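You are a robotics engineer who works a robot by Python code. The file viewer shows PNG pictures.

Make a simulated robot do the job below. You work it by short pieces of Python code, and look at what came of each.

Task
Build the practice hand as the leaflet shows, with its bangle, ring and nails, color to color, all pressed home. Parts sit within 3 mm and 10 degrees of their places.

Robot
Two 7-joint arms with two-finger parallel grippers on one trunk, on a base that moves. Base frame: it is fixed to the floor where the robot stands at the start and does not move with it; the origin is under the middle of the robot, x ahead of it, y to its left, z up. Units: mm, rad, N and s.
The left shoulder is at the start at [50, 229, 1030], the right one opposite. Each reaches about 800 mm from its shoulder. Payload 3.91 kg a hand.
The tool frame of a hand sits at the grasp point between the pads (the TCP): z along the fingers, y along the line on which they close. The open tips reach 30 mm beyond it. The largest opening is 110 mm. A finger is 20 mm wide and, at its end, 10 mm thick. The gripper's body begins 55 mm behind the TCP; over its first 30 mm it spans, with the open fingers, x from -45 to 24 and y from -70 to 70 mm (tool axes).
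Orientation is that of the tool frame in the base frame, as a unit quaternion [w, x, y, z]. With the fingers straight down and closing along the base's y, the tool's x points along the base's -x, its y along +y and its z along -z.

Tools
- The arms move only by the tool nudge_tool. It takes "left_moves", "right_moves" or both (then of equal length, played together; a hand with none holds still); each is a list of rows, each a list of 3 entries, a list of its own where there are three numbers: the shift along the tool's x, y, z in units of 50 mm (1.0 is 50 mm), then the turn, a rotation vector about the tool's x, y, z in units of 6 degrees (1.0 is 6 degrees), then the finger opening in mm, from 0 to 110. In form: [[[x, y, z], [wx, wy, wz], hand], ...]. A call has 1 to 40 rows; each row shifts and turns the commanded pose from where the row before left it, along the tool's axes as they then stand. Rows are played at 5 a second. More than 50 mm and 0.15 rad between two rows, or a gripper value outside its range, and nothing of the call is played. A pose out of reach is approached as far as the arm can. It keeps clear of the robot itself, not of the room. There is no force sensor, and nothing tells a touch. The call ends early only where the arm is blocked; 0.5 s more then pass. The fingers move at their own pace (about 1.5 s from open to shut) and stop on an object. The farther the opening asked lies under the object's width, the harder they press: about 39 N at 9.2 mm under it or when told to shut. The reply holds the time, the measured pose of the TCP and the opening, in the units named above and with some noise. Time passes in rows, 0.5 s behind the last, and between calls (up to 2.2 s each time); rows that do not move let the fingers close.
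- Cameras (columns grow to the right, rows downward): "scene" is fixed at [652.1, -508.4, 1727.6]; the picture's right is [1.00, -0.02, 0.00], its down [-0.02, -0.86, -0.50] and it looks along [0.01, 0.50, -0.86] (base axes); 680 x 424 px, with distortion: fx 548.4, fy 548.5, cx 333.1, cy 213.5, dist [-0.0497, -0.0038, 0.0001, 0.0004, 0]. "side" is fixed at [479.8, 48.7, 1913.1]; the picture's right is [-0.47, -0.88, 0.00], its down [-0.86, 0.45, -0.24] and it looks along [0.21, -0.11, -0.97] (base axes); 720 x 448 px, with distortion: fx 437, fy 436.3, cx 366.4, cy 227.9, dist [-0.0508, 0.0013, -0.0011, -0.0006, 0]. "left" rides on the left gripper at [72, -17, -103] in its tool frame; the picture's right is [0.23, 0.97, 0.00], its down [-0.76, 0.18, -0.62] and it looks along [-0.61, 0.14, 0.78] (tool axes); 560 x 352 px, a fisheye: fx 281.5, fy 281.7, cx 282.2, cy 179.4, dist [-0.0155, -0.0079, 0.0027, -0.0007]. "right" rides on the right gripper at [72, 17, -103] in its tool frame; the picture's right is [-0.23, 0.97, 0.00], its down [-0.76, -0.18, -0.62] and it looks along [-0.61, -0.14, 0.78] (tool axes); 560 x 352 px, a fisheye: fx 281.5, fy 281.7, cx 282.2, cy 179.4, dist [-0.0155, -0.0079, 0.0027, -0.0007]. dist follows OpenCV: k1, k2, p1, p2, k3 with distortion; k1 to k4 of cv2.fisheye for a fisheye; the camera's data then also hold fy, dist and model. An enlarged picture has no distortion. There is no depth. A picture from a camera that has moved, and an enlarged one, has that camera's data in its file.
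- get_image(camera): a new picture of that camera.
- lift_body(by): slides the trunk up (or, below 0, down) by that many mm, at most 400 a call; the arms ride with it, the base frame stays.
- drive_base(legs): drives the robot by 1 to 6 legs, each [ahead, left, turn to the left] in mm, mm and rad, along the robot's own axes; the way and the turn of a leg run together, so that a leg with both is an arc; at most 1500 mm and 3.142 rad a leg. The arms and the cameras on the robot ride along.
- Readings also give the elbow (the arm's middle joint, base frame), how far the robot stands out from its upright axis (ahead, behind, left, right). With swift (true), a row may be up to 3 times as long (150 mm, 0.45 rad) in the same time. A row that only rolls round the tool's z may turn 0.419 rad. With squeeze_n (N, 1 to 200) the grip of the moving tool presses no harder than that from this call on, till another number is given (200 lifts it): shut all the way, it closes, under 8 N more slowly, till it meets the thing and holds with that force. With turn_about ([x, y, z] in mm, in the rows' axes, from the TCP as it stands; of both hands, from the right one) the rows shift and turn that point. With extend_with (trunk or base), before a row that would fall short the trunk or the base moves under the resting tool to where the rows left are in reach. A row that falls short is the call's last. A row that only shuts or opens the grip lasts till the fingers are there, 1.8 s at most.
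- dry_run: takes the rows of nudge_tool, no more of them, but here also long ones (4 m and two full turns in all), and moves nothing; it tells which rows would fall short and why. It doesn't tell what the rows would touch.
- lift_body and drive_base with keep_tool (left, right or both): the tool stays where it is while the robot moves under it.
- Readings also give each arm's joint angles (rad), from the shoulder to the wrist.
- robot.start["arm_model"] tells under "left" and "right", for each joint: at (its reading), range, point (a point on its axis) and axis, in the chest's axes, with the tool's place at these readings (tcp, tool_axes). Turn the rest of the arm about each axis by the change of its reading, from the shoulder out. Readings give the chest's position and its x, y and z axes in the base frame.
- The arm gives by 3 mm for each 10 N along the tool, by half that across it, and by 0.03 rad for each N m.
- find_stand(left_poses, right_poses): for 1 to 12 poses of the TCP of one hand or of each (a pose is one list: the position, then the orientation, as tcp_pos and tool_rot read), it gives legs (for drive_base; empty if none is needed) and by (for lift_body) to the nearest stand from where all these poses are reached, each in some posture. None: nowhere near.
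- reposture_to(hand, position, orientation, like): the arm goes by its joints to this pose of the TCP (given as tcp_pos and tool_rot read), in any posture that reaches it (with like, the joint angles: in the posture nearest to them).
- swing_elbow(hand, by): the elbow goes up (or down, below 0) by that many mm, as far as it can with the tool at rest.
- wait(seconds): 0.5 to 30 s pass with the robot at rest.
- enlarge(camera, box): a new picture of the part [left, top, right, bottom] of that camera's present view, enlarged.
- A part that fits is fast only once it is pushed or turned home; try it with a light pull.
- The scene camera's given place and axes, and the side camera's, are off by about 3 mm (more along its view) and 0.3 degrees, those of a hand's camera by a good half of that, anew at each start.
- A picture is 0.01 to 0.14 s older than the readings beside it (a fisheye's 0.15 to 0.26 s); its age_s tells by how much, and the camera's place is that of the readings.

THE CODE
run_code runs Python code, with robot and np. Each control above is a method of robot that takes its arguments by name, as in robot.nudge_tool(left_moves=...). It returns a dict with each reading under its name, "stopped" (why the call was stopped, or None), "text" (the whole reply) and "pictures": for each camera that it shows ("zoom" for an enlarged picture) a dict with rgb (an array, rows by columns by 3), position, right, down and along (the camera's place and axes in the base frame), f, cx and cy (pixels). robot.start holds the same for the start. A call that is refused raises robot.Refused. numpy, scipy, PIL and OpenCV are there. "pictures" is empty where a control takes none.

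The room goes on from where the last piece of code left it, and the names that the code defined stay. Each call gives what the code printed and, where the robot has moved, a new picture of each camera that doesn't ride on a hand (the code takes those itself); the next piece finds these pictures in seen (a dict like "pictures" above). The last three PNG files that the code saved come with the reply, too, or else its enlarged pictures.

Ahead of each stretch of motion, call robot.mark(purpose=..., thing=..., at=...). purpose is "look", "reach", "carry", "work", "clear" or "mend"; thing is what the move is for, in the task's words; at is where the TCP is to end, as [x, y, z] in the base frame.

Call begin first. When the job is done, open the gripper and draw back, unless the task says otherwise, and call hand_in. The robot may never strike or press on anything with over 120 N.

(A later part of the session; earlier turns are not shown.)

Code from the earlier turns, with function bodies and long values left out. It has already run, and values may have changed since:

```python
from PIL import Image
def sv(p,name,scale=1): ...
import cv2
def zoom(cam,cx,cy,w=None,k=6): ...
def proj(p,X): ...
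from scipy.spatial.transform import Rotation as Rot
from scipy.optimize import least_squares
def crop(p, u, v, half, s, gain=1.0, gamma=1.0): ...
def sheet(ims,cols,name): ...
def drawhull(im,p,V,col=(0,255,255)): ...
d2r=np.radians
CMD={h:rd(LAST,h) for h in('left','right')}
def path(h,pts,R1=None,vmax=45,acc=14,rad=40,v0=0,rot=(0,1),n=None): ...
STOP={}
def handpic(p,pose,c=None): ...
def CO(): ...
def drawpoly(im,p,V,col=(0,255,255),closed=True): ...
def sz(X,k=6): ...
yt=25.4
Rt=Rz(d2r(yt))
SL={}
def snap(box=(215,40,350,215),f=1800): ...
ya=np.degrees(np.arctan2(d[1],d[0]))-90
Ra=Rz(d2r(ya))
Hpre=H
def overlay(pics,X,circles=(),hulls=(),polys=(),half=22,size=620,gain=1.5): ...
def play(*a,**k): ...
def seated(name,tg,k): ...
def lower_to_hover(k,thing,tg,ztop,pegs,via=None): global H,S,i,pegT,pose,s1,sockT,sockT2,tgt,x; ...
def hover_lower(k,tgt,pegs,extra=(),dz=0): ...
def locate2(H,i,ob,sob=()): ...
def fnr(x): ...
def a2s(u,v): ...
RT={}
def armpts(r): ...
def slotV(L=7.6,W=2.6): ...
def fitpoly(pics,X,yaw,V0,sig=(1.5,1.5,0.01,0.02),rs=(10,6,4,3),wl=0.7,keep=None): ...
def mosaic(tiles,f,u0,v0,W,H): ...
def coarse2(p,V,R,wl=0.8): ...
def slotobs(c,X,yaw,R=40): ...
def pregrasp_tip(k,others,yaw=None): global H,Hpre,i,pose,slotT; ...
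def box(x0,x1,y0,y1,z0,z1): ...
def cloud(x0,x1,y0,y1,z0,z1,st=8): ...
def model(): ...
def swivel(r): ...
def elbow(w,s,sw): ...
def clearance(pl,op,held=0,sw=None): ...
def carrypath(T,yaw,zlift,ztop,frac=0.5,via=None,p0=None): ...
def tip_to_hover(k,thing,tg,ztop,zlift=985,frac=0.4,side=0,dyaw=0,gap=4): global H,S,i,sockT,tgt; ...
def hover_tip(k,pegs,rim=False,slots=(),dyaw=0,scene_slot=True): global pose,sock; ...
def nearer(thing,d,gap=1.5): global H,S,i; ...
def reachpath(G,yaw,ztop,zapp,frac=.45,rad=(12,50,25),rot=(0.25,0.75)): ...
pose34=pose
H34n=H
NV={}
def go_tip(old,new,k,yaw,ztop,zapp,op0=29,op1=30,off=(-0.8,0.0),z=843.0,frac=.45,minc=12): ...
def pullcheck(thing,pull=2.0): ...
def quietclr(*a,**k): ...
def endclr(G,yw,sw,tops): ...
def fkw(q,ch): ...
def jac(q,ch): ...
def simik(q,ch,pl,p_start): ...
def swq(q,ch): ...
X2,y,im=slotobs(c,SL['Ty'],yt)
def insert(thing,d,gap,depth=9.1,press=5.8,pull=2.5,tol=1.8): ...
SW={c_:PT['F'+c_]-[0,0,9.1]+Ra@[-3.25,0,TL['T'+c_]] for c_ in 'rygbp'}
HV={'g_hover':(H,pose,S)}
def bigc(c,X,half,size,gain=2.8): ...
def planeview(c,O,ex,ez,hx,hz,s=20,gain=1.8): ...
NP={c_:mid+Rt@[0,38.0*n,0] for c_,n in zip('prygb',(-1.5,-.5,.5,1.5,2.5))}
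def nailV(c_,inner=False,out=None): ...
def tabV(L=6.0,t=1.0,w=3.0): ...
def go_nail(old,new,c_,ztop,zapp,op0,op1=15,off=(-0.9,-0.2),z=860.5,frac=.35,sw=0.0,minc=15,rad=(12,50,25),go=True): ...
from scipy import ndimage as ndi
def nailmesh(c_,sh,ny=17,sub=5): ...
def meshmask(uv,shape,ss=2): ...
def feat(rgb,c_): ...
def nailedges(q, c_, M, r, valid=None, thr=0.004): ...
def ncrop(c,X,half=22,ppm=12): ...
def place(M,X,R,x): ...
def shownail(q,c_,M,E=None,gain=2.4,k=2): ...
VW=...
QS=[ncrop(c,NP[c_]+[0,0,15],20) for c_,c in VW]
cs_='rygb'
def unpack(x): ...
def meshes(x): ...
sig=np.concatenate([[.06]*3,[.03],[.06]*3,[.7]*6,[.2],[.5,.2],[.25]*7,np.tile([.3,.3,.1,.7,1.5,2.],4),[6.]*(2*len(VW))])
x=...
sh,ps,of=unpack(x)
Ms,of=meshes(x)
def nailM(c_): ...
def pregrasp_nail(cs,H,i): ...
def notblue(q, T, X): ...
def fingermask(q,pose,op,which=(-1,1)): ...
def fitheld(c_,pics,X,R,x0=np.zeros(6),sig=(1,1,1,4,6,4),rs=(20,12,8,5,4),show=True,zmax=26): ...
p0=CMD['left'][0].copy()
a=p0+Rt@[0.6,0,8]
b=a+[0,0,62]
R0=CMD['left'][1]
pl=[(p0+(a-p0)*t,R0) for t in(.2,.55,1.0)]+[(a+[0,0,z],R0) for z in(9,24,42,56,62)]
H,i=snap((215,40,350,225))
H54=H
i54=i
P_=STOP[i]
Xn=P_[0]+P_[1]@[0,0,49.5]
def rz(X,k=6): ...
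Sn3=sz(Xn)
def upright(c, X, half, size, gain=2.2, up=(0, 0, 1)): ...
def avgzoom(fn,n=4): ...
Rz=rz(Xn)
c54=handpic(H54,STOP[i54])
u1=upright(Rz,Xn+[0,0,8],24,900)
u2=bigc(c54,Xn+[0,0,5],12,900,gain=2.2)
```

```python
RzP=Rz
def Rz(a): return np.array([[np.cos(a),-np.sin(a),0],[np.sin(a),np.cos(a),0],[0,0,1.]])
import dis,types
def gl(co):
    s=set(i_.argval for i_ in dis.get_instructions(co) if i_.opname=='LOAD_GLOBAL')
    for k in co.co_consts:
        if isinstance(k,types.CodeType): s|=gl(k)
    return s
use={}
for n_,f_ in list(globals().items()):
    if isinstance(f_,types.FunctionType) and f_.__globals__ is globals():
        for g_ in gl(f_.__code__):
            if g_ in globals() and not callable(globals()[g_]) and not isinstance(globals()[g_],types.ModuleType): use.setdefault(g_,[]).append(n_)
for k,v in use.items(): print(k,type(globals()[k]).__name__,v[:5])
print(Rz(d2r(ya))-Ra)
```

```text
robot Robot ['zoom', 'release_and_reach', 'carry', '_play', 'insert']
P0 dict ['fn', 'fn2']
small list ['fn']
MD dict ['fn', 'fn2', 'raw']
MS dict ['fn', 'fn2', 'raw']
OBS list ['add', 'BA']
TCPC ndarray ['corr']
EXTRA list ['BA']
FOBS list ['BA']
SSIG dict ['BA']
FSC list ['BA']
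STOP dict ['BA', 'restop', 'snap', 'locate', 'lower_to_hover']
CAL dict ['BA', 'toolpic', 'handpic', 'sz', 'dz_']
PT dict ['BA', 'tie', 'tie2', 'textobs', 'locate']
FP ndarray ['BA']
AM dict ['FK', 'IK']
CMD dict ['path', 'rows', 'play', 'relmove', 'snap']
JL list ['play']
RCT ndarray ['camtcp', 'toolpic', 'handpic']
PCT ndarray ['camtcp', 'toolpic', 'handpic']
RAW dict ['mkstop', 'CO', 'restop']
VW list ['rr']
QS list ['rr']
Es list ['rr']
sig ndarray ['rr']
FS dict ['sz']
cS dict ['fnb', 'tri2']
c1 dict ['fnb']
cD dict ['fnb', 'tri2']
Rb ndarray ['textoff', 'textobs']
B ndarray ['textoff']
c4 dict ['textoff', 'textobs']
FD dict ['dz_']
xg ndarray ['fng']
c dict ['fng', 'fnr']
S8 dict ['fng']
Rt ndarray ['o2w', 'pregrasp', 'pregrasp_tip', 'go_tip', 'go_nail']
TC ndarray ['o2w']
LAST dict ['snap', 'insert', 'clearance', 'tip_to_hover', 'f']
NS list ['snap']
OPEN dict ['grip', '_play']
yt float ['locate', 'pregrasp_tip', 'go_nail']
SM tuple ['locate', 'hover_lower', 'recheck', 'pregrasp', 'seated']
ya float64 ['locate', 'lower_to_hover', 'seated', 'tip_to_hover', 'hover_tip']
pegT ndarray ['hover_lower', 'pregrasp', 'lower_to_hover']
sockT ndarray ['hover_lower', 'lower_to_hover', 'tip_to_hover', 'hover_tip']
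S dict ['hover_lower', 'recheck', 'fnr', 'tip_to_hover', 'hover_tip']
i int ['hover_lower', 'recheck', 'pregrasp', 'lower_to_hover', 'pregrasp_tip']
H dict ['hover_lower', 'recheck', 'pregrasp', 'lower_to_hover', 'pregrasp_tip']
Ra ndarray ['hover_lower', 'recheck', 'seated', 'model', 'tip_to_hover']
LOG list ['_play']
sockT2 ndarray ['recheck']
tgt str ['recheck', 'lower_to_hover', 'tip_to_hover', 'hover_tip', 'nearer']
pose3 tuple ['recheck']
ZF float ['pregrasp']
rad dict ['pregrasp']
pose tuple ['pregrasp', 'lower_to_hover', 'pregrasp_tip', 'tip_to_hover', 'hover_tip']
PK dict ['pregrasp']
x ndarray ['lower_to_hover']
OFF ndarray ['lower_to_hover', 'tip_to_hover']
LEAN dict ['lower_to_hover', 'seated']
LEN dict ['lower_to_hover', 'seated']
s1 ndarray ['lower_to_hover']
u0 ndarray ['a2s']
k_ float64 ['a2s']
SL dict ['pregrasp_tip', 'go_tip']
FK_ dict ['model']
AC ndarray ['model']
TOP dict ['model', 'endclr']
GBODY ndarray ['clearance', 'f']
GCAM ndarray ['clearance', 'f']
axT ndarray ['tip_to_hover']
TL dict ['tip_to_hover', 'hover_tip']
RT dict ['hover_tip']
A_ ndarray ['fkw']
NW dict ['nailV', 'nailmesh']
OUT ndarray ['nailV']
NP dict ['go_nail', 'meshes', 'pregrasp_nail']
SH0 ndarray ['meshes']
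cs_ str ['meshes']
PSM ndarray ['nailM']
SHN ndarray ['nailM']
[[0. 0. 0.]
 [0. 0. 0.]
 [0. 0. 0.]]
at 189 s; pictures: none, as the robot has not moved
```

```python
X2,y,im0=slotobs(c54,NP['r'],yt,40);print('tray slot',np.round(Rt.T@(X2-NP['r']),2),y)
def edges2(q,c_,M,r,thr=1.0):
    # strongest colour edge along the outline normal
    uv=proj(q,M.reshape(-1,3));h,w=q['rgb'].shape[:2];m=meshmask(uv.reshape(*M.shape[:3],2),(h,w))
    dt=cv2.distanceTransform(m,cv2.DIST_L2,3)/2;g=cv2.GaussianBlur(m.astype(np.float32),(0,0),4);gy,gx=np.gradient(g)
    ins=(uv[:,0]>r+2)&(uv[:,0]<w-r-3)&(uv[:,1]>r+2)&(uv[:,1]<h-r-3);co=((uv[:,::-1]+.5)*2-.5).T
    on=np.where(ins&(ndi.map_coordinates(dt,co,order=1)<1.0))[0];n=-np.c_[ndi.map_coordinates(gx,co[:,on],order=1),ndi.map_coordinates(gy,co[:,on],order=1)];n/=np.linalg.norm(n,axis=1)[:,None]+1e-9
    A=cv2.GaussianBlur(np.asarray(q['rgb']).astype(np.float32),(0,0),0.7);ts=np.arange(-r,r+.01,.5);P=uv[on,None]+ts[None,:,None]*n[:,None]
    val=np.stack([ndi.map_coordinates(A[...,k],[P[...,1],P[...,0]],order=1) for k in range(3)],-1);gr=np.linalg.norm(ndi.gaussian_filter1d(val,1.2,axis=1,order=1),axis=2)*2
    j=(gr*np.exp(-.5*(ts/(r*1.2))**2)).argmax(1);ok=(gr.max(1)>thr)&(j>0)&(j<len(ts)-1)
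    return on[ok],(uv[on]+ts[j][:,None]*n)[ok],n[ok]
SH1=np.concatenate([[.16,.54,.86,.99,.99,.88,.35],[31.3,28.6,23,17.4,7.2,2.6,0],[3.0,0.95],np.full(7,-0.8)])
def unpack(x): return np.concatenate([x[:16],np.full(7,x[16])]),x[17:17+24].reshape(4,6),x[41:].reshape(-1,2)
def meshes(x):
    sh,ps,of=unpack(x);return {c_:place(nailmesh(c_,SH1+sh),NP[c_],Rt,ps[n]+[0,0,0,0,2.4,0]) for n,c_ in enumerate(cs_)},of
x=np.concatenate([np.zeros(41),of.ravel()]);sig=np.concatenate([[.05]*3,[.02],[.05]*2,[.15],[.7]*6,[.15],[.5,.15],[.3],np.tile([.1,.3,.1,.7,1.5,2.],4),[6.]*(2*len(VW))])
Zm=nailmesh('r',SH1).reshape(-1,3)[:,2];rear=[1,1,0,1,1,0,1,1,1,1]
for r_,fn_ in((8,nailedges),(5,nailedges),(4,edges2),(3,edges2),(3,edges2)):
    Ms,of=meshes(x);Es=[]
    for n,((c_,_),q) in enumerate(zip(VW,QS)):
        q2=dict(q);q2['cx']=q['cx']+of[n,0];q2['cy']=q['cy']+of[n,1];E=fn_(q2,c_,Ms[c_],r_);ok=(Zm[E[0]]>2.0)|(rear[n]==0);Es.append([e[ok] for e in E])
    def rr(x):
        Ms,of=meshes(x);return np.concatenate([x/sig]+[(((proj(q,Ms[c_].reshape(-1,3)[E[0]])+of[n]-E[1])*E[2]).sum(1))/2.0 for n,((c_,_),q,E) in enumerate(zip(VW,QS,Es))])
    s_=least_squares(rr,x,loss='soft_l1',f_scale=.7,max_nfev=8);x=s_.x;print(r_,np.sqrt(np.mean(s_.fun[len(x):]**2))*2./12)
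sh,ps,of=unpack(x);print(np.round(SH1+sh,2));print(np.round(ps+[0,0,0,0,2.4,0],2));print(np.round(of/12,2).tolist());Ms,of=meshes(x)
sheet([shownail({**q,'cx':q['cx']+of[n,0],'cy':q['cy']+of[n,1]},c_,Ms[c_],None,k=1) for n,((c_,_),q) in enumerate(zip(VW,QS))]+[im0],4,'a.png')
```

```text
Traceback (most recent call last):
  File "code128", line 1, in <module>
    X2,y,im0=slotobs(c54,NP['r'],yt,40);print('tray slot',np.round(Rt.T@(X2-NP['r']),2),y)
             ~~~~~~~^^^^^^^^^^^^^^^^^^^
  File "code80", line 8, in slotobs
    V0=slotV(7.55,2.55);V=V0@Rz(d2r(yaw)).T+X;d0=coarse2(c,V,R)
                                                 ~~~~~~~^^^^^^^
  File "code80", line 2, in coarse2
    F=feat(p,wl);S_=hull_samples(p,V,step=3);a=S_[:,0].astype(int);b=S_[:,1].astype(int);t=S_[:,2:3];n=S_[:,3:5]
  File "code118", line 17, in feat
    a=cv2.GaussianBlur(np.asarray(rgb).astype(np.float32),(0,0),1.0);R,G,B=a[...,0],a[...,1],a[...,2];n=R+G+B+25
                       ~~~~~~~~~~~~~~~~~~~~~~^^^^^^^^^^^^
TypeError: float() argument must be a string or a real number, not 'dict'
at 189 s; pictures: none, as the robot has not moved
```

```python
import linecache, ast
defs={}
for n in range(1,135):
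    ls=linecache.getlines('code%d'%n)
    if not ls: continue
    src=''.join(ls)
    try: tr=ast.parse(src)
    except Exception: continue
    for nd in tr.body:
        if isinstance(nd,ast.FunctionDef): defs.setdefault(nd.name,[]).append((n,ast.get_source_segment(src,nd)))
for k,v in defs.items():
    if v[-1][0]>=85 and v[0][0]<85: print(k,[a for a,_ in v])
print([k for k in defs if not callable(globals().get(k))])
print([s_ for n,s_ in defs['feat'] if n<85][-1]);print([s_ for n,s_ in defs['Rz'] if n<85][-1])
```

```text
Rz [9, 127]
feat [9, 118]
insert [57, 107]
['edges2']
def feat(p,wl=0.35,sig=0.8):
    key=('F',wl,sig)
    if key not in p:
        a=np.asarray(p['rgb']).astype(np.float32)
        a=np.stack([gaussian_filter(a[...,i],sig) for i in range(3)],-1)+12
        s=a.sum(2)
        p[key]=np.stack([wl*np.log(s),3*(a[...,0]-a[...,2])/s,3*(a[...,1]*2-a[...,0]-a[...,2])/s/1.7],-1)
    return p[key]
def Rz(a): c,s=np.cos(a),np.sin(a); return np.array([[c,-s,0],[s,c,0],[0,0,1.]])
at 189 s; pictures: none, as the robot has not moved
```

```python
def getdef(name,lim=999): return [s_ for n,s_ in defs[name] if n<lim][-1]
exec(getdef('feat').replace('def feat','def nfeat'));exec(getdef('nailedges').replace('feat(q','nfeat(q'));exec(getdef('feat',85))
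src=''.join(linecache.getlines('code128'));exec(src)
```

```text
tray slot [-0.81  0.09 -0.  ] 25.500419060278666
8 0.13494853388899028
5 0.11019456089938652
4 0.06965161315366816
3 0.05856908822530164
3 0.056870712902419164
[ 0.16  0.56  0.85  1.01  1.01  0.91  0.36 31.   27.97 23.   16.81  6.27  1.98  0.65  3.15  0.77 -0.9  -0.9  -0.9  -0.9  -0.9  -0.9  -0.9 ]
[[-0.01 -0.04  0.01 -0.67  2.8   0.27]
 [-0.01  0.24  0.01 -0.17  2.64 -0.18]
 [ 0.   -0.21 -0.02 -0.66  2.49 -0.41]
 [ 0.   -0.    0.   -0.26  2.49 -0.31]]
[[-0.23, 0.57], [-0.43, 0.38], [0.43, -0.63], [-0.38, 0.3], [-0.02, 0.14], [0.34, -0.44], [0.03, -0.06], [-0.14, 0.07], [-0.1, -0.08], [0.24, 0.17]]
at 189 s; pictures: a.png
```

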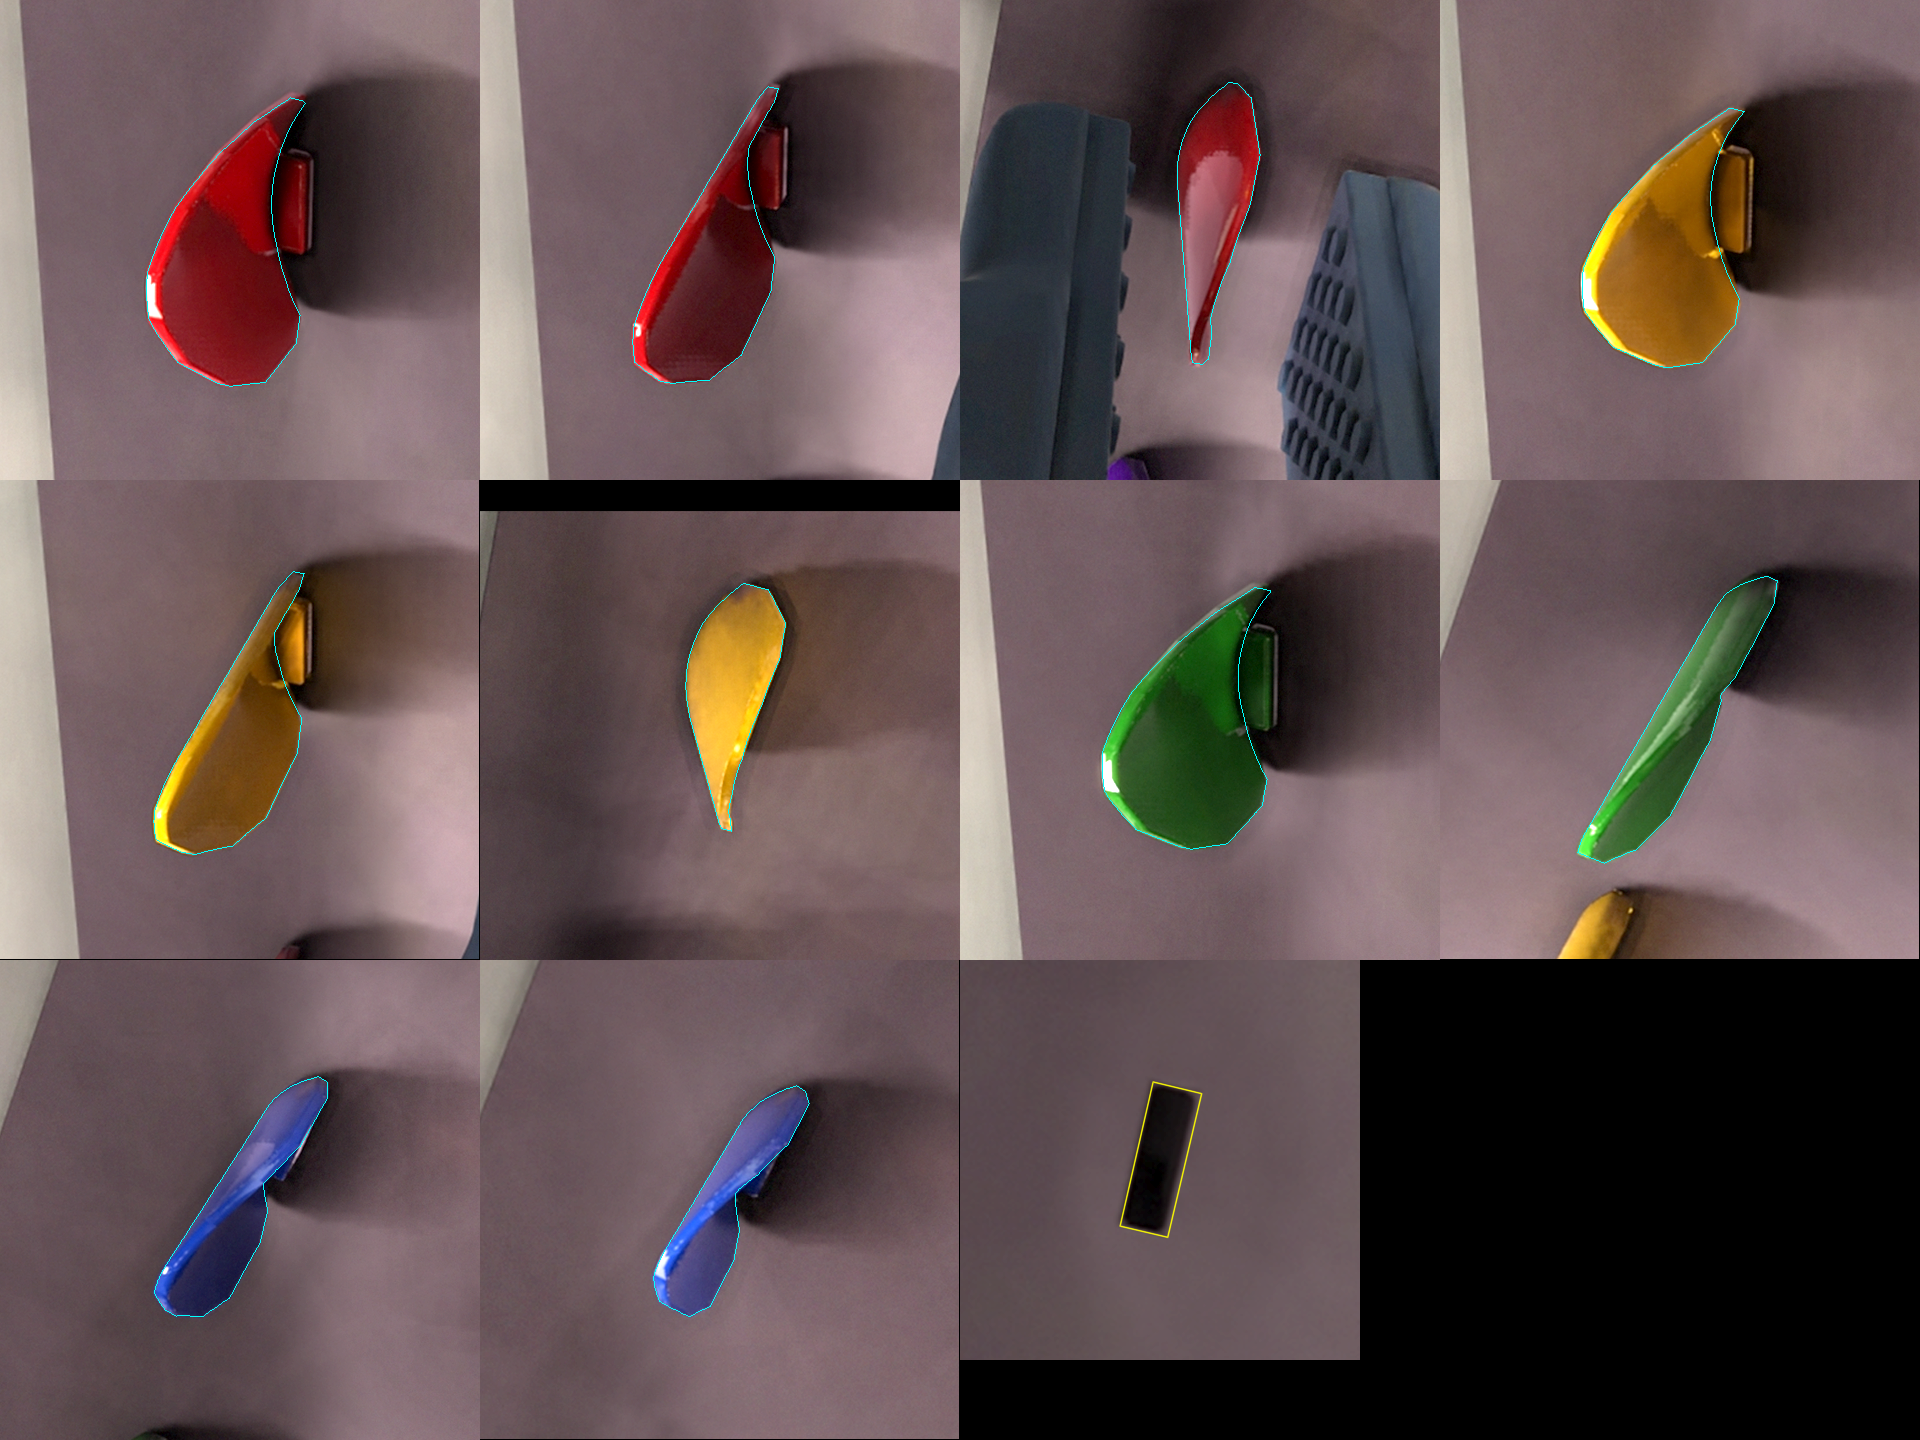

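```python
SHN=SH1+sh;PSF={c_:ps[n]+[0,0,0,0,2.4,0] for n,c_ in enumerate(cs_)};OFS=of.copy()
def nailM(c_): return nailmesh(c_,SHN)
def rect(x0,x1,w,z): return np.array([[x0,-w,z],[x1,-w,z],[x1,w,z],[x0,w,z]])
ims=[]
for n in(0,3,6,4):
    c_=VW[n][0];q={**QS[n],'cx':QS[n]['cx']+OFS[n,0],'cy':QS[n]['cy']+OFS[n,1]}
    W=lambda V:place(V,NP[c_],Rt,PSF[c_])
    qq=crop(q,*proj(q,NP[c_]),(45,80),5.5,gain=3,gamma=.7);im=qq['rgb'].copy()
    drawpoly(im,qq,W(rect(-1.5,0.7,3.4,2.0)),(0,255,255));drawpoly(im,qq,rect(-1.2,1.2,3.7,0)@Rt.T+NP[c_],(0,255,0));ims.append(im)
sheet(ims,4,'a.png')
def fitheld(c_,pics,X,R,x0=np.zeros(6),sig=(1,1,1,4,6,4),rs=(20,12,8,5,4,3),zmax=26,prior=None):
    M0=nailM(c_);x=np.array(x0,float);piv=np.array([0,0,20.]);Mc=M0-piv;Zm=M0.reshape(-1,3)[:,2];x0=x.copy() if prior is None else np.array(prior)
    W=lambda x:place(Mc,X+R@piv,R,x)
    for r_ in rs:
        Es=[]
        for q,msk,w in pics:
            E=(nailedges if r_>5 else edges2)(q,c_,W(x),r_);uv=np.round(proj(q,W(x).reshape(-1,3)[E[0]])).astype(int);T=np.round(E[1]).astype(int);ok=(msk[T[:,1],T[:,0]]==0)&(msk[uv[:,1],uv[:,0]]==0)&(Zm[E[0]]<zmax);Es.append([e[ok] for e in E])
        def rr(x): return np.concatenate([(x-x0)/sig]+[((proj(q,W(x).reshape(-1,3)[E[0]])-E[1])*E[2]).sum(1)/w for (q,_,w),E in zip(pics,Es)])
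        s=least_squares(rr,x,loss='soft_l1',f_scale=.6,max_nfev=10);x=s.x
    sd=np.sqrt(np.diag(np.linalg.inv(s.jac.T@s.jac)));print('pose',np.round(x,2),'sd',np.round(sd,2),'n',[len(E[0]) for E in Es])
    Rn=R@Rot.from_rotvec(np.radians(x[3:])).as_matrix();On=X+R@piv+R@x[:3]-Rn@piv
    return x,On,Rn,[shownail(q,c_,W(x),E) for (q,_,_),E in zip(pics,Es)]
RTN=np.array([[0,1,0],[1,0,0],[0,0,-1.]])   # nail axes in the tool
P_=STOP[i54];X0=P_[0]+P_[1]@[0.2,0.4,49.7];R0_=P_[1]@RTN
qh=ncrop(c54,X0+[0,0,12],18);mh=cv2.dilate(fingermask(qh,P_,2.0,(-1,)),np.ones((5,5)))
xh,On,Rn,ims=fitheld('r',[(qh,mh,2.0)],X0,R0_,x0=[0,0,0,0,7,0],sig=(.4,.5,.7,1.5,4,1.5),rs=(12,8,5,4,3))
print('origin in tool',np.round(P_[1].T@(On-P_[0]),2))
q=bigc(c54,Xn+[0,0,5],12,900,gain=2.2);im=q['rgb'].copy();drawpoly(im,q,rect(-1.2,0.7,3.4,-6)@Rn.T+On,(0,255,255))
sheet([ims[0],im],2,'b.png')
```

```text
pose [-0.08  0.2  -0.24 -0.64  3.36 -0.14] sd [0.18 0.4  0.75 1.24 0.4  1.1 ] n [30]
origin in tool [ 0.18 -0.86 49.9 ]
at 189 s; pictures: a.png, b.png
```

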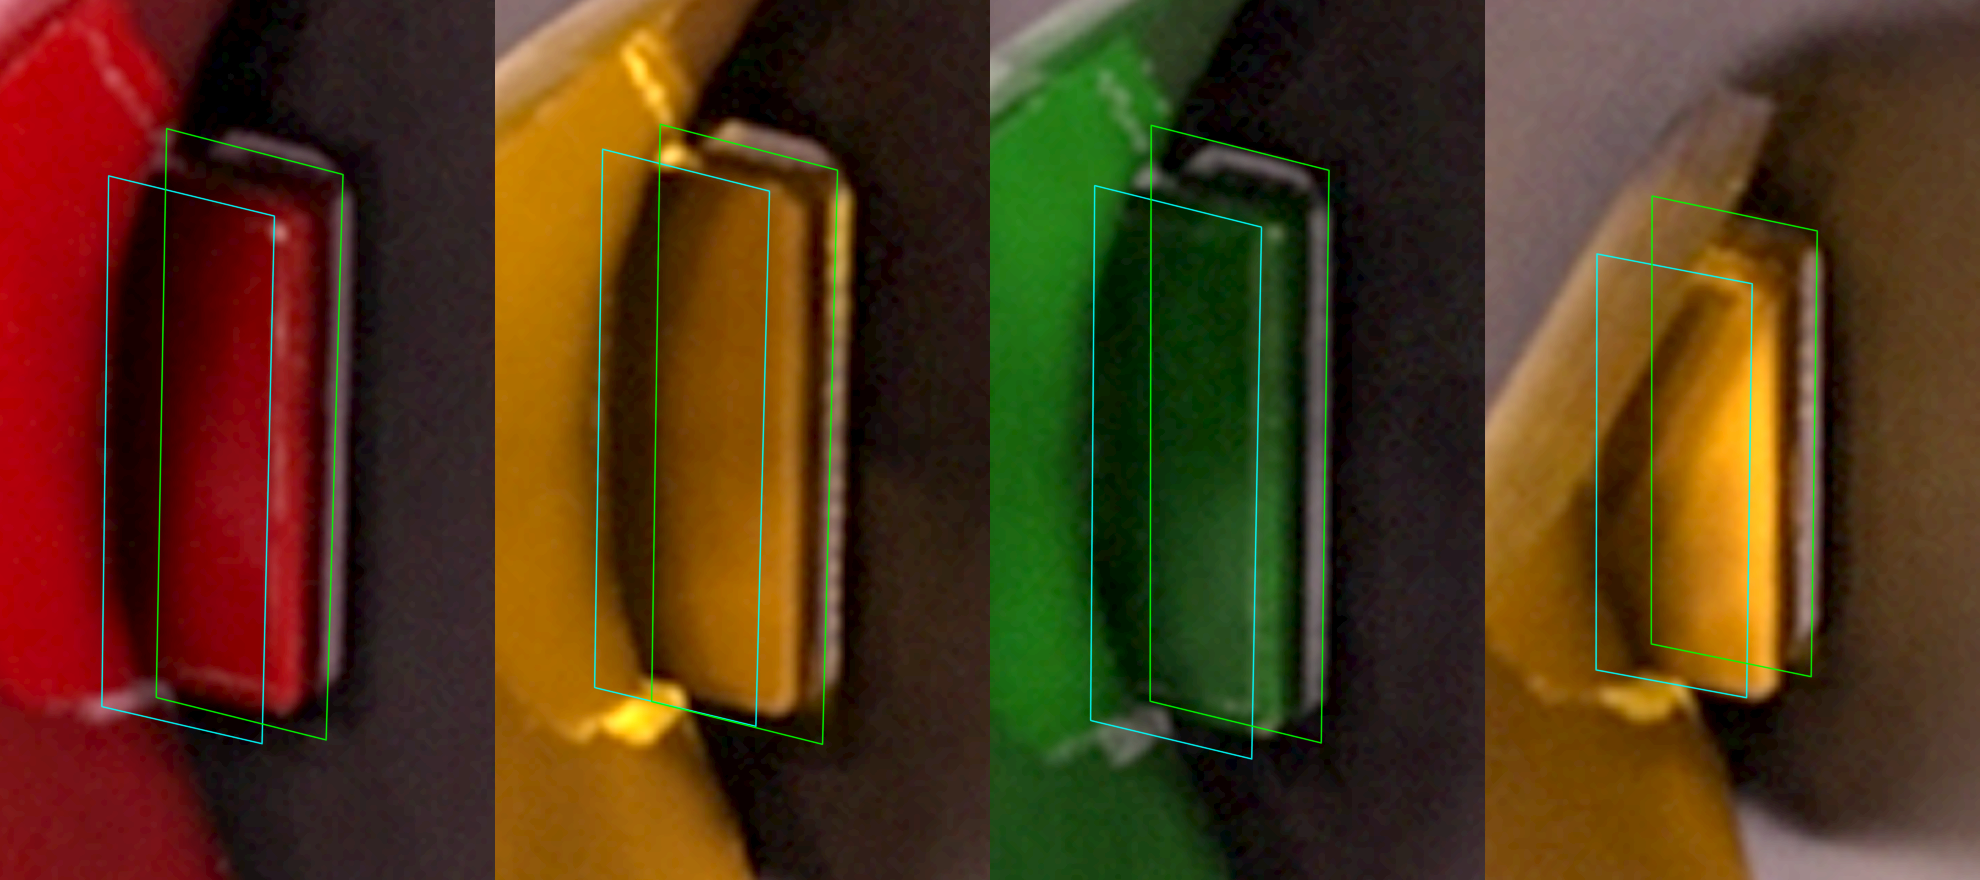

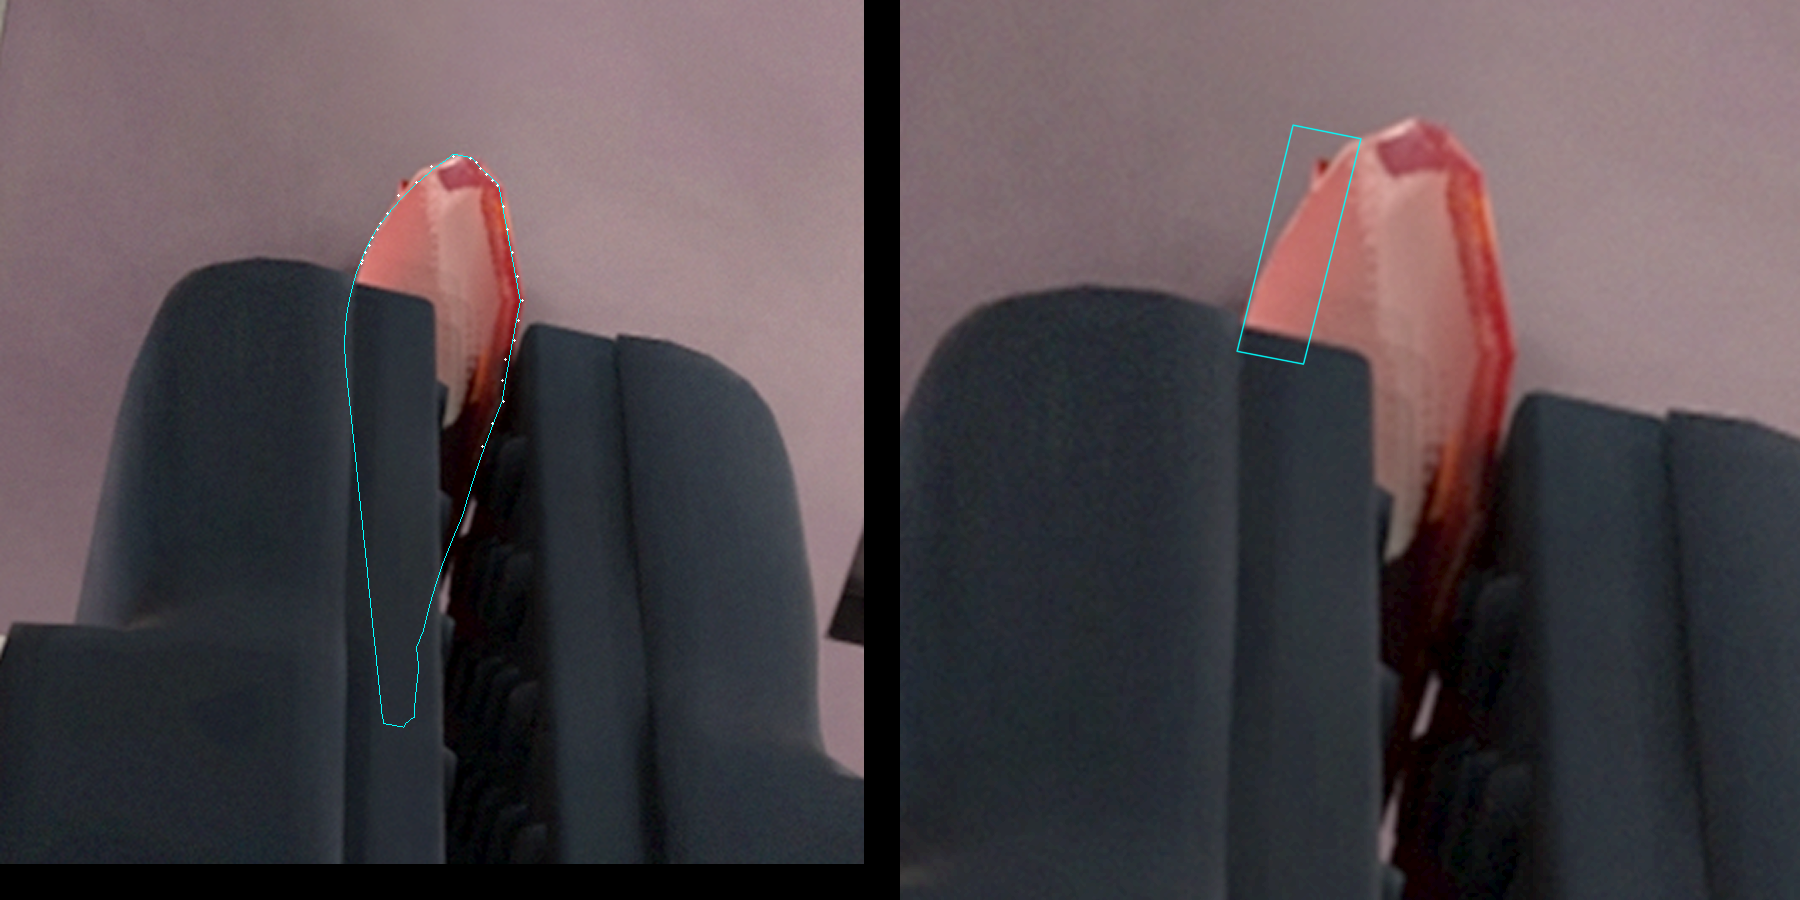

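```python
ur=upright(RzP,Xn+[0,0,8],24,576,gain=1)
Mw=nailM('r')@Rn.T+On;Zm=nailM('r').reshape(-1,3)[:,2]
cor=np.array([[sx*9.7,sy*(0.95+0.94),29.77] for sx in(-1,) for sy in(-1,1)])@P_[1].T+P_[0]
print(proj(ur,cor)*900/576,proj(ur,On)*900/576)
offp=np.array([0.,0.])
im=shownail(ur,'r',Mw,None,k=2)
for uv in proj(ur,cor): cv2.drawMarker(im,tuple((uv*2).astype(int)),(0,255,0))
Image.fromarray(im).save('a.png')
```

```text
[[565.401 410.825]
 [613.623 371.207]] [436.824 561.884]
at 189 s; pictures: a.png
```

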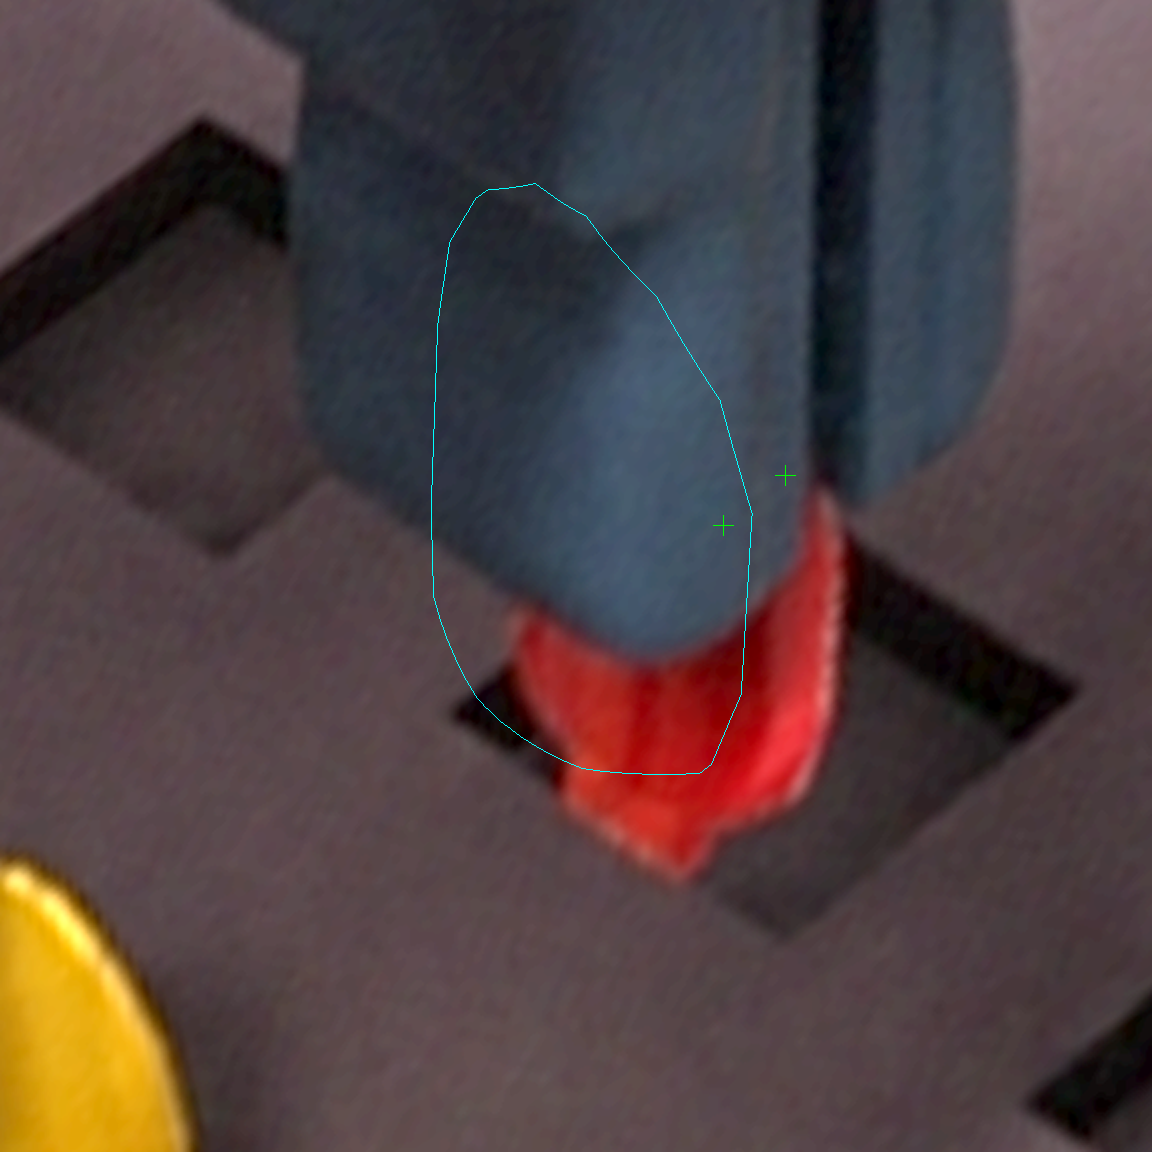

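```python
offp=np.array([88,32])/2
qb=bigc(c54,Xn+[0,0,5],12,900,gain=2.2)
def rr(x):
    A=On+Rn@[x[0],x[1],-x[2]];B=On+Rn@[x[0],-x[1],-x[2]]
    return np.concatenate([(proj(ur,A)+offp+x[3:5]-np.array([565,800])/2)/2.5,(proj(ur,B)+offp+x[3:5]-np.array([682,882])/2)/2.5,(proj(qb,A)-[417,158])/3,x[3:5]/3])
s_=least_squares(rr,[-1,3,5,0,0]);print(np.round(s_.x,2),np.round(s_.fun,1))
im=shownail({**ur,'cx':ur['cx']+offp[0],'cy':ur['cy']+offp[1]},'r',Mw,None,k=2);q2={**ur,'f':ur['f']*2,'cx':(ur['cx']+offp[0])*2+.5,'cy':(ur['cy']+offp[1])*2+.5}
drawhull(im,q2,np.vstack([rect(s_.x[0],1.1,s_.x[1],-s_.x[2]),rect(s_.x[0],1.1,s_.x[1],0)])@Rn.T+On,(0,255,0))
Image.fromarray(im[400:1000,350:1000]).save('a.png')
```

```text
[-0.61  3.27  4.51 -3.97  2.86] [ 0.8  0.1  0.3 -0.9 -0.4 -0.5 -1.3  1. ]
at 189 s; pictures: a.png
```

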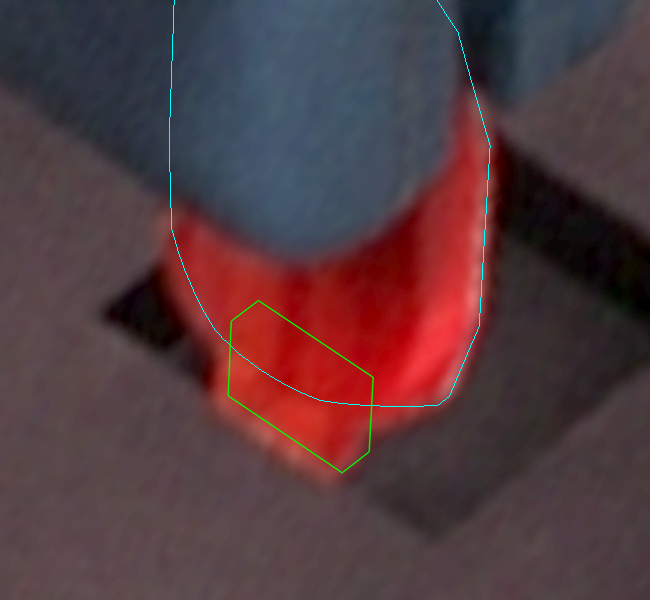

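```python
for n_ in('fitpoly','slotobs','arcfit','locate2','textobs','coarse2','lite','_play','slotV'): 
    try: print(getdef(n_))
    except Exception as e: print(n_,e)
```

```text
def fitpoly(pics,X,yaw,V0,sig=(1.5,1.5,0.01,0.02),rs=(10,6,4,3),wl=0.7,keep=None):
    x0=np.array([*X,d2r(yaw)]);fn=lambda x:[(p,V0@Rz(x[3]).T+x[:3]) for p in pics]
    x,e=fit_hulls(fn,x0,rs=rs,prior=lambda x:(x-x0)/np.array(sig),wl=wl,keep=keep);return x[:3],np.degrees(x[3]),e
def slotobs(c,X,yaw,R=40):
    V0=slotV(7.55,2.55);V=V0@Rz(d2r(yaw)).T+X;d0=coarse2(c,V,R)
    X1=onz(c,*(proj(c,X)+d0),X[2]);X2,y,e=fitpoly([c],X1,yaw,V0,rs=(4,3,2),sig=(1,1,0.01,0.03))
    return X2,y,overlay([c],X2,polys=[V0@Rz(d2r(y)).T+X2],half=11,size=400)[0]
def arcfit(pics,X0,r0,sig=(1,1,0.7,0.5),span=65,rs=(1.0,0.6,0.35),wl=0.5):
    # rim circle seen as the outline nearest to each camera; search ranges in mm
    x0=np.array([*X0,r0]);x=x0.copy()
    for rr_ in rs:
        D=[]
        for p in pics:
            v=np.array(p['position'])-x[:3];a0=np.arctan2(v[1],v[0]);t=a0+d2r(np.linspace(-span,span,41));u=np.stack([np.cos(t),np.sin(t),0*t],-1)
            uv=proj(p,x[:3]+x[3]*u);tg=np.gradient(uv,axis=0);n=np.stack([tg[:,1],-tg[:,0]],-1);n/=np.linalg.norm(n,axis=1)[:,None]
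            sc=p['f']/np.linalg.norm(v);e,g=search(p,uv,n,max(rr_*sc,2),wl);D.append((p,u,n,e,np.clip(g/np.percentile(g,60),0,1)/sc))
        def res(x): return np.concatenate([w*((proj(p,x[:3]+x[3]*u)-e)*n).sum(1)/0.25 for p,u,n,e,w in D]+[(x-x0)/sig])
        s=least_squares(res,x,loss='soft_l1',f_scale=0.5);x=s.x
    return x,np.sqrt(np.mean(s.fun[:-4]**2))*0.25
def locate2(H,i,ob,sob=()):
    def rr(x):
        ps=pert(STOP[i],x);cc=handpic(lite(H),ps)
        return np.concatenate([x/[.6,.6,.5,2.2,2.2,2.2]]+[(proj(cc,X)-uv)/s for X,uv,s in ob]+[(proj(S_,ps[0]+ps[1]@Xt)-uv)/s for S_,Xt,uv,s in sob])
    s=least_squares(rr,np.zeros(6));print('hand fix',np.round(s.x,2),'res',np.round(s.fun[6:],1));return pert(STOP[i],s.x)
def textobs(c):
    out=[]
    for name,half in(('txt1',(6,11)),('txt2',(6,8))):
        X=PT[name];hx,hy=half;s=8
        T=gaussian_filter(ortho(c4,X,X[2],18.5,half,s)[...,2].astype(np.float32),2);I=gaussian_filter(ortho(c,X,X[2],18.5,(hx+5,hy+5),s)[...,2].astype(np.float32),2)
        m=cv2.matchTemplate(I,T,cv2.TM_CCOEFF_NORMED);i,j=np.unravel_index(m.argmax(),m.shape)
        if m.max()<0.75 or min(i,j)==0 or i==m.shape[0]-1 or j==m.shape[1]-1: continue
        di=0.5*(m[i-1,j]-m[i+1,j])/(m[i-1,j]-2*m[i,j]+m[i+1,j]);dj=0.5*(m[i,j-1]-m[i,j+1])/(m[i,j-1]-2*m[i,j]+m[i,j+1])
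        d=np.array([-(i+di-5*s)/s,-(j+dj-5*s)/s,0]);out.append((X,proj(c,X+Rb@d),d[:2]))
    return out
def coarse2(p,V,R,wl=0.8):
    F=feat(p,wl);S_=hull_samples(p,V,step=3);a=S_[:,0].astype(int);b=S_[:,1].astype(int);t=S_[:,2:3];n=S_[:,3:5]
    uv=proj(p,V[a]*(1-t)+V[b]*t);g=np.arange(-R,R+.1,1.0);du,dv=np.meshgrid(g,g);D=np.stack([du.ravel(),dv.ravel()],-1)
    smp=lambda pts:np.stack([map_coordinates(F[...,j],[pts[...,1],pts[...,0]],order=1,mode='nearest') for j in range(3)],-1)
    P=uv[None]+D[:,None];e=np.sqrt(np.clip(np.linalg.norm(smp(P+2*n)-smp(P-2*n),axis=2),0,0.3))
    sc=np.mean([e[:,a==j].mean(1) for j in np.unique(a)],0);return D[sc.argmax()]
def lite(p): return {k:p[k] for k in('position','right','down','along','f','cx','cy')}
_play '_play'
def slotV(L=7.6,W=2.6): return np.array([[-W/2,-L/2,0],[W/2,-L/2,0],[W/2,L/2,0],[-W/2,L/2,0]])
at 189 s; pictures: none, as the robot has not moved
```

```python
print(getdef('search'))
def ledgepts(R_,xf=1.75,cx=3.25):
    a0=np.arccos((xf-cx)/R_);t=np.linspace(a0+0.06,2*np.pi-a0-0.06,61);arc=np.c_[cx+R_*np.cos(t),R_*np.sin(t),0*t];tg=np.c_[-np.sin(t),np.cos(t),0*t]
    yc=R_*np.sin(a0);ys=np.linspace(-yc+.6,yc-.6,25);ln=np.c_[np.full(25,xf),ys,0*ys]
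    return arc,tg,ln,np.tile([0,1.,0],(25,1)),yc
cg=handpic(*HV['g_hover'][:2]);ims=[]
for c_,c,X,yw in(('r',cg,SW['r'],ya),('y',cg,SW['y'],ya),('p',handpic(H34n,pose34),SL['Tp'],yt),('b',handpic(H34n,pose34),SL['Tb'],yt),('g',handpic(Hpre,NV[48][1]),SL['Tg'],yt)):
    X2,y,_=slotobs(c,X,yw,25);Ry=Rz(d2r(yw));print(c_,np.round(Ry.T@(X2-X),2),round(y,1))
    a,b=np.meshgrid(np.arange(-8,5,1/28),np.arange(11.5,-11.5,-1/28));P=X2+a[...,None]*Ry[:,0]+b[...,None]*Ry[:,1];uv=proj(c,P.reshape(-1,3)).reshape(*a.shape,2).astype(np.float32)
    im=np.clip(255*(cv2.remap(np.asarray(c['rgb']),uv[...,0],uv[...,1],cv2.INTER_CUBIC)/255.*1.4)**.75,0,255).astype(np.uint8).copy()
    arc,_,ln,_,yc=ledgepts(RT['F'+c_])
    for p_ in np.vstack([arc[::3],ln[::2],slotV(7.55,2.55)]): cv2.circle(im,(int(round((p_[0]+8)*28)),int(round((11.5-p_[1])*28))),1,(0,255,255),-1)
    ims.append(im)
sheet(ims,5,'a.png')
```

```text
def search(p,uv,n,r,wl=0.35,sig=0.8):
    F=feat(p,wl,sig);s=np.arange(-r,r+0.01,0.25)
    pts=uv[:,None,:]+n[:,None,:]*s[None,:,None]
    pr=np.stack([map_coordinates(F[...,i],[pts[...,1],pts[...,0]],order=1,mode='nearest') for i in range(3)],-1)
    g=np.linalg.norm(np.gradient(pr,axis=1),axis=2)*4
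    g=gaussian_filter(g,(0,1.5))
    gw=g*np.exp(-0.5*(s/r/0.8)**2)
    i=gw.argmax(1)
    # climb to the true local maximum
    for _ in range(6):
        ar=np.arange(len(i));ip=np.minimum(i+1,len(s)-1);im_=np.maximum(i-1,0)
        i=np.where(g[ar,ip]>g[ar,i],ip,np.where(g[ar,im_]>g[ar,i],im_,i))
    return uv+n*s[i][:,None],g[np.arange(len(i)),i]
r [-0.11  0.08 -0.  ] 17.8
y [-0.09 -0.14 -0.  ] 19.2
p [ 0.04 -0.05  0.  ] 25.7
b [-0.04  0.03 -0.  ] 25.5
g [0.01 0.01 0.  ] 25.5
at 189 s; pictures: a.png
```

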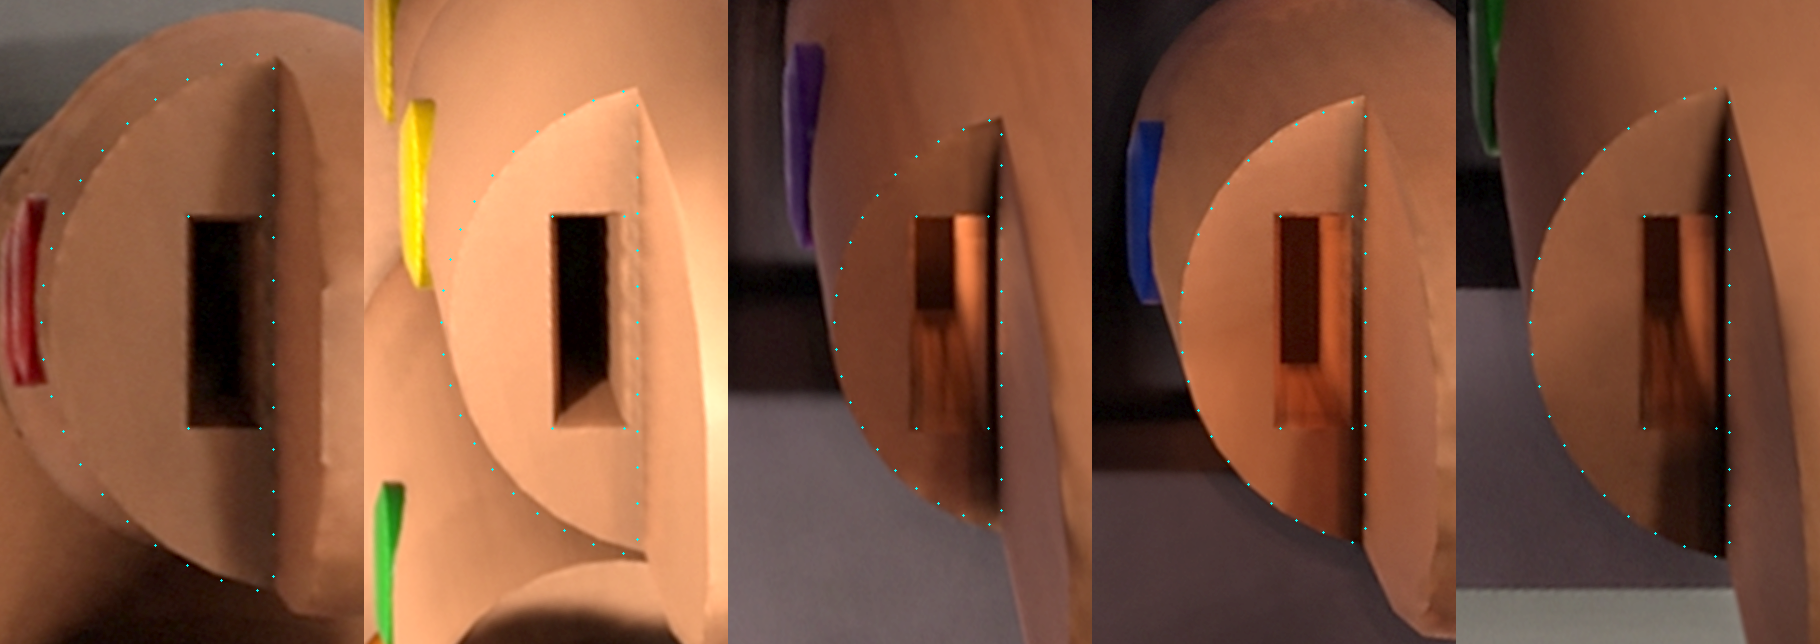

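```python
TAB=np.array([0.2,0,-5.0])
def nail_to_hover(c_,thing,OnT,RnT,ztop,zlift,frac,gap=3.0,front=2.0,off=(-1.5,0,-1.2),pre=(),go=True):
    R1=Ra@RnT.T;T=SW[c_]+Ra@[-front,0,gap]-R1@(OnT+RnT@TAB)-np.array(off)
    p0=CMD['left'][0];a=np.array([p0[0],p0[1],zlift]);top=np.array([T[0],T[1],ztop]);mid=a+(top-a)*np.array([frac,frac,1])
    pl=path('left',[a,mid,top,T],R1,vmax=42,acc=9,rad=[35,50,12],rot=(0.3,0.8))
    print(' '.join(str(np.round(p).astype(int).tolist()) for p,R in pl));o=clearance(pl[:-4],3,56)
    assert min(o[k_][0] for k_ in('camera','body','forearm','elbow','upper'))>10 and o['held'][0]>3 and o['fingers'][0]>3
    if not go: return pl
    robot.mark(purpose='carry',thing=thing,at=list(map(float,T)));return play(pl+[pl[-1]]*4,0)
OnT=P_[1].T@(On-P_[0]);RnT=RTN@Rot.from_rotvec(np.radians([-0.3,3.4,0])).as_matrix()
nail_to_hover('r','red nail',OnT,RnT,1114,950,0.55,go=False)
r=nail_to_hover('r','red nail',OnT,RnT,1114,950,0.55)
H,i=snap((200,10,350,215));S=sz(SW['r']+[0,0,8]);c=handpic(H,STOP[i])
sheet(overlay([c,S],SW['r']+[0,0,6],[],[],[slotV(7.55,2.55)@Ra.T+SW['r'],ledgepts(9.55,1.85)[0]@Ra.T+SW['r']],half=18,size=850,gain=1.8),2,'a.png');sv(H,'b.png')
```

```text
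[701, -208, 936] [700, -204, 949] [696, -190, 967] [689, -168, 989] [681, -140, 1016] [673, -111, 1044] [665, -82, 1073] [656, -51, 1098] [645, -14, 1112] [634, 26, 1114] [622, 66, 1114] [613, 98, 1103] [613, 98, 1072] [613, 98, 1049] [613, 98, 1035] [613, 98, 1029]
clearance {'camera': (105, [683, -147, 1009]), 'body': (107, [613, 98, 1103]), 'fingers': (33, [620, 74, 1111]), 'forearm': (128, [701, -208, 932]), 'upper': (143, [701, -208, 932]), 'elbow': (118, [701, -208, 932]), 'held': (6, [628, 46, 1114])}
[701, -208, 936] [700, -204, 949] [696, -190, 967] [689, -168, 989] [681, -140, 1016] [673, -111, 1044] [665, -82, 1073] [656, -51, 1098] [645, -14, 1112] [634, 26, 1114] [622, 66, 1114] [613, 98, 1103] [613, 98, 1072] [613, 98, 1049] [613, 98, 1035] [613, 98, 1029]
clearance {'camera': (105, [683, -147, 1009]), 'body': (107, [613, 98, 1103]), 'fingers': (33, [620, 74, 1111]), 'forearm': (128, [701, -208, 932]), 'upper': (143, [701, -208, 932]), 'elbow': (118, [701, -208, 932]), 'held': (6, [628, 46, 1114])}
t 193.3 cmd [ 612.99   98.13 1029.35] meas-cmd [-0.29  0.17 -0.75] rot [5.  2.  0.5] open 1.9 stop None
stop 55 true-cmd [-0.93 -0.38 -1.  ] yaw 18.30 tilt [52.1 28.4]
at 193 s; pictures: scene, side, a.png, b.png
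```

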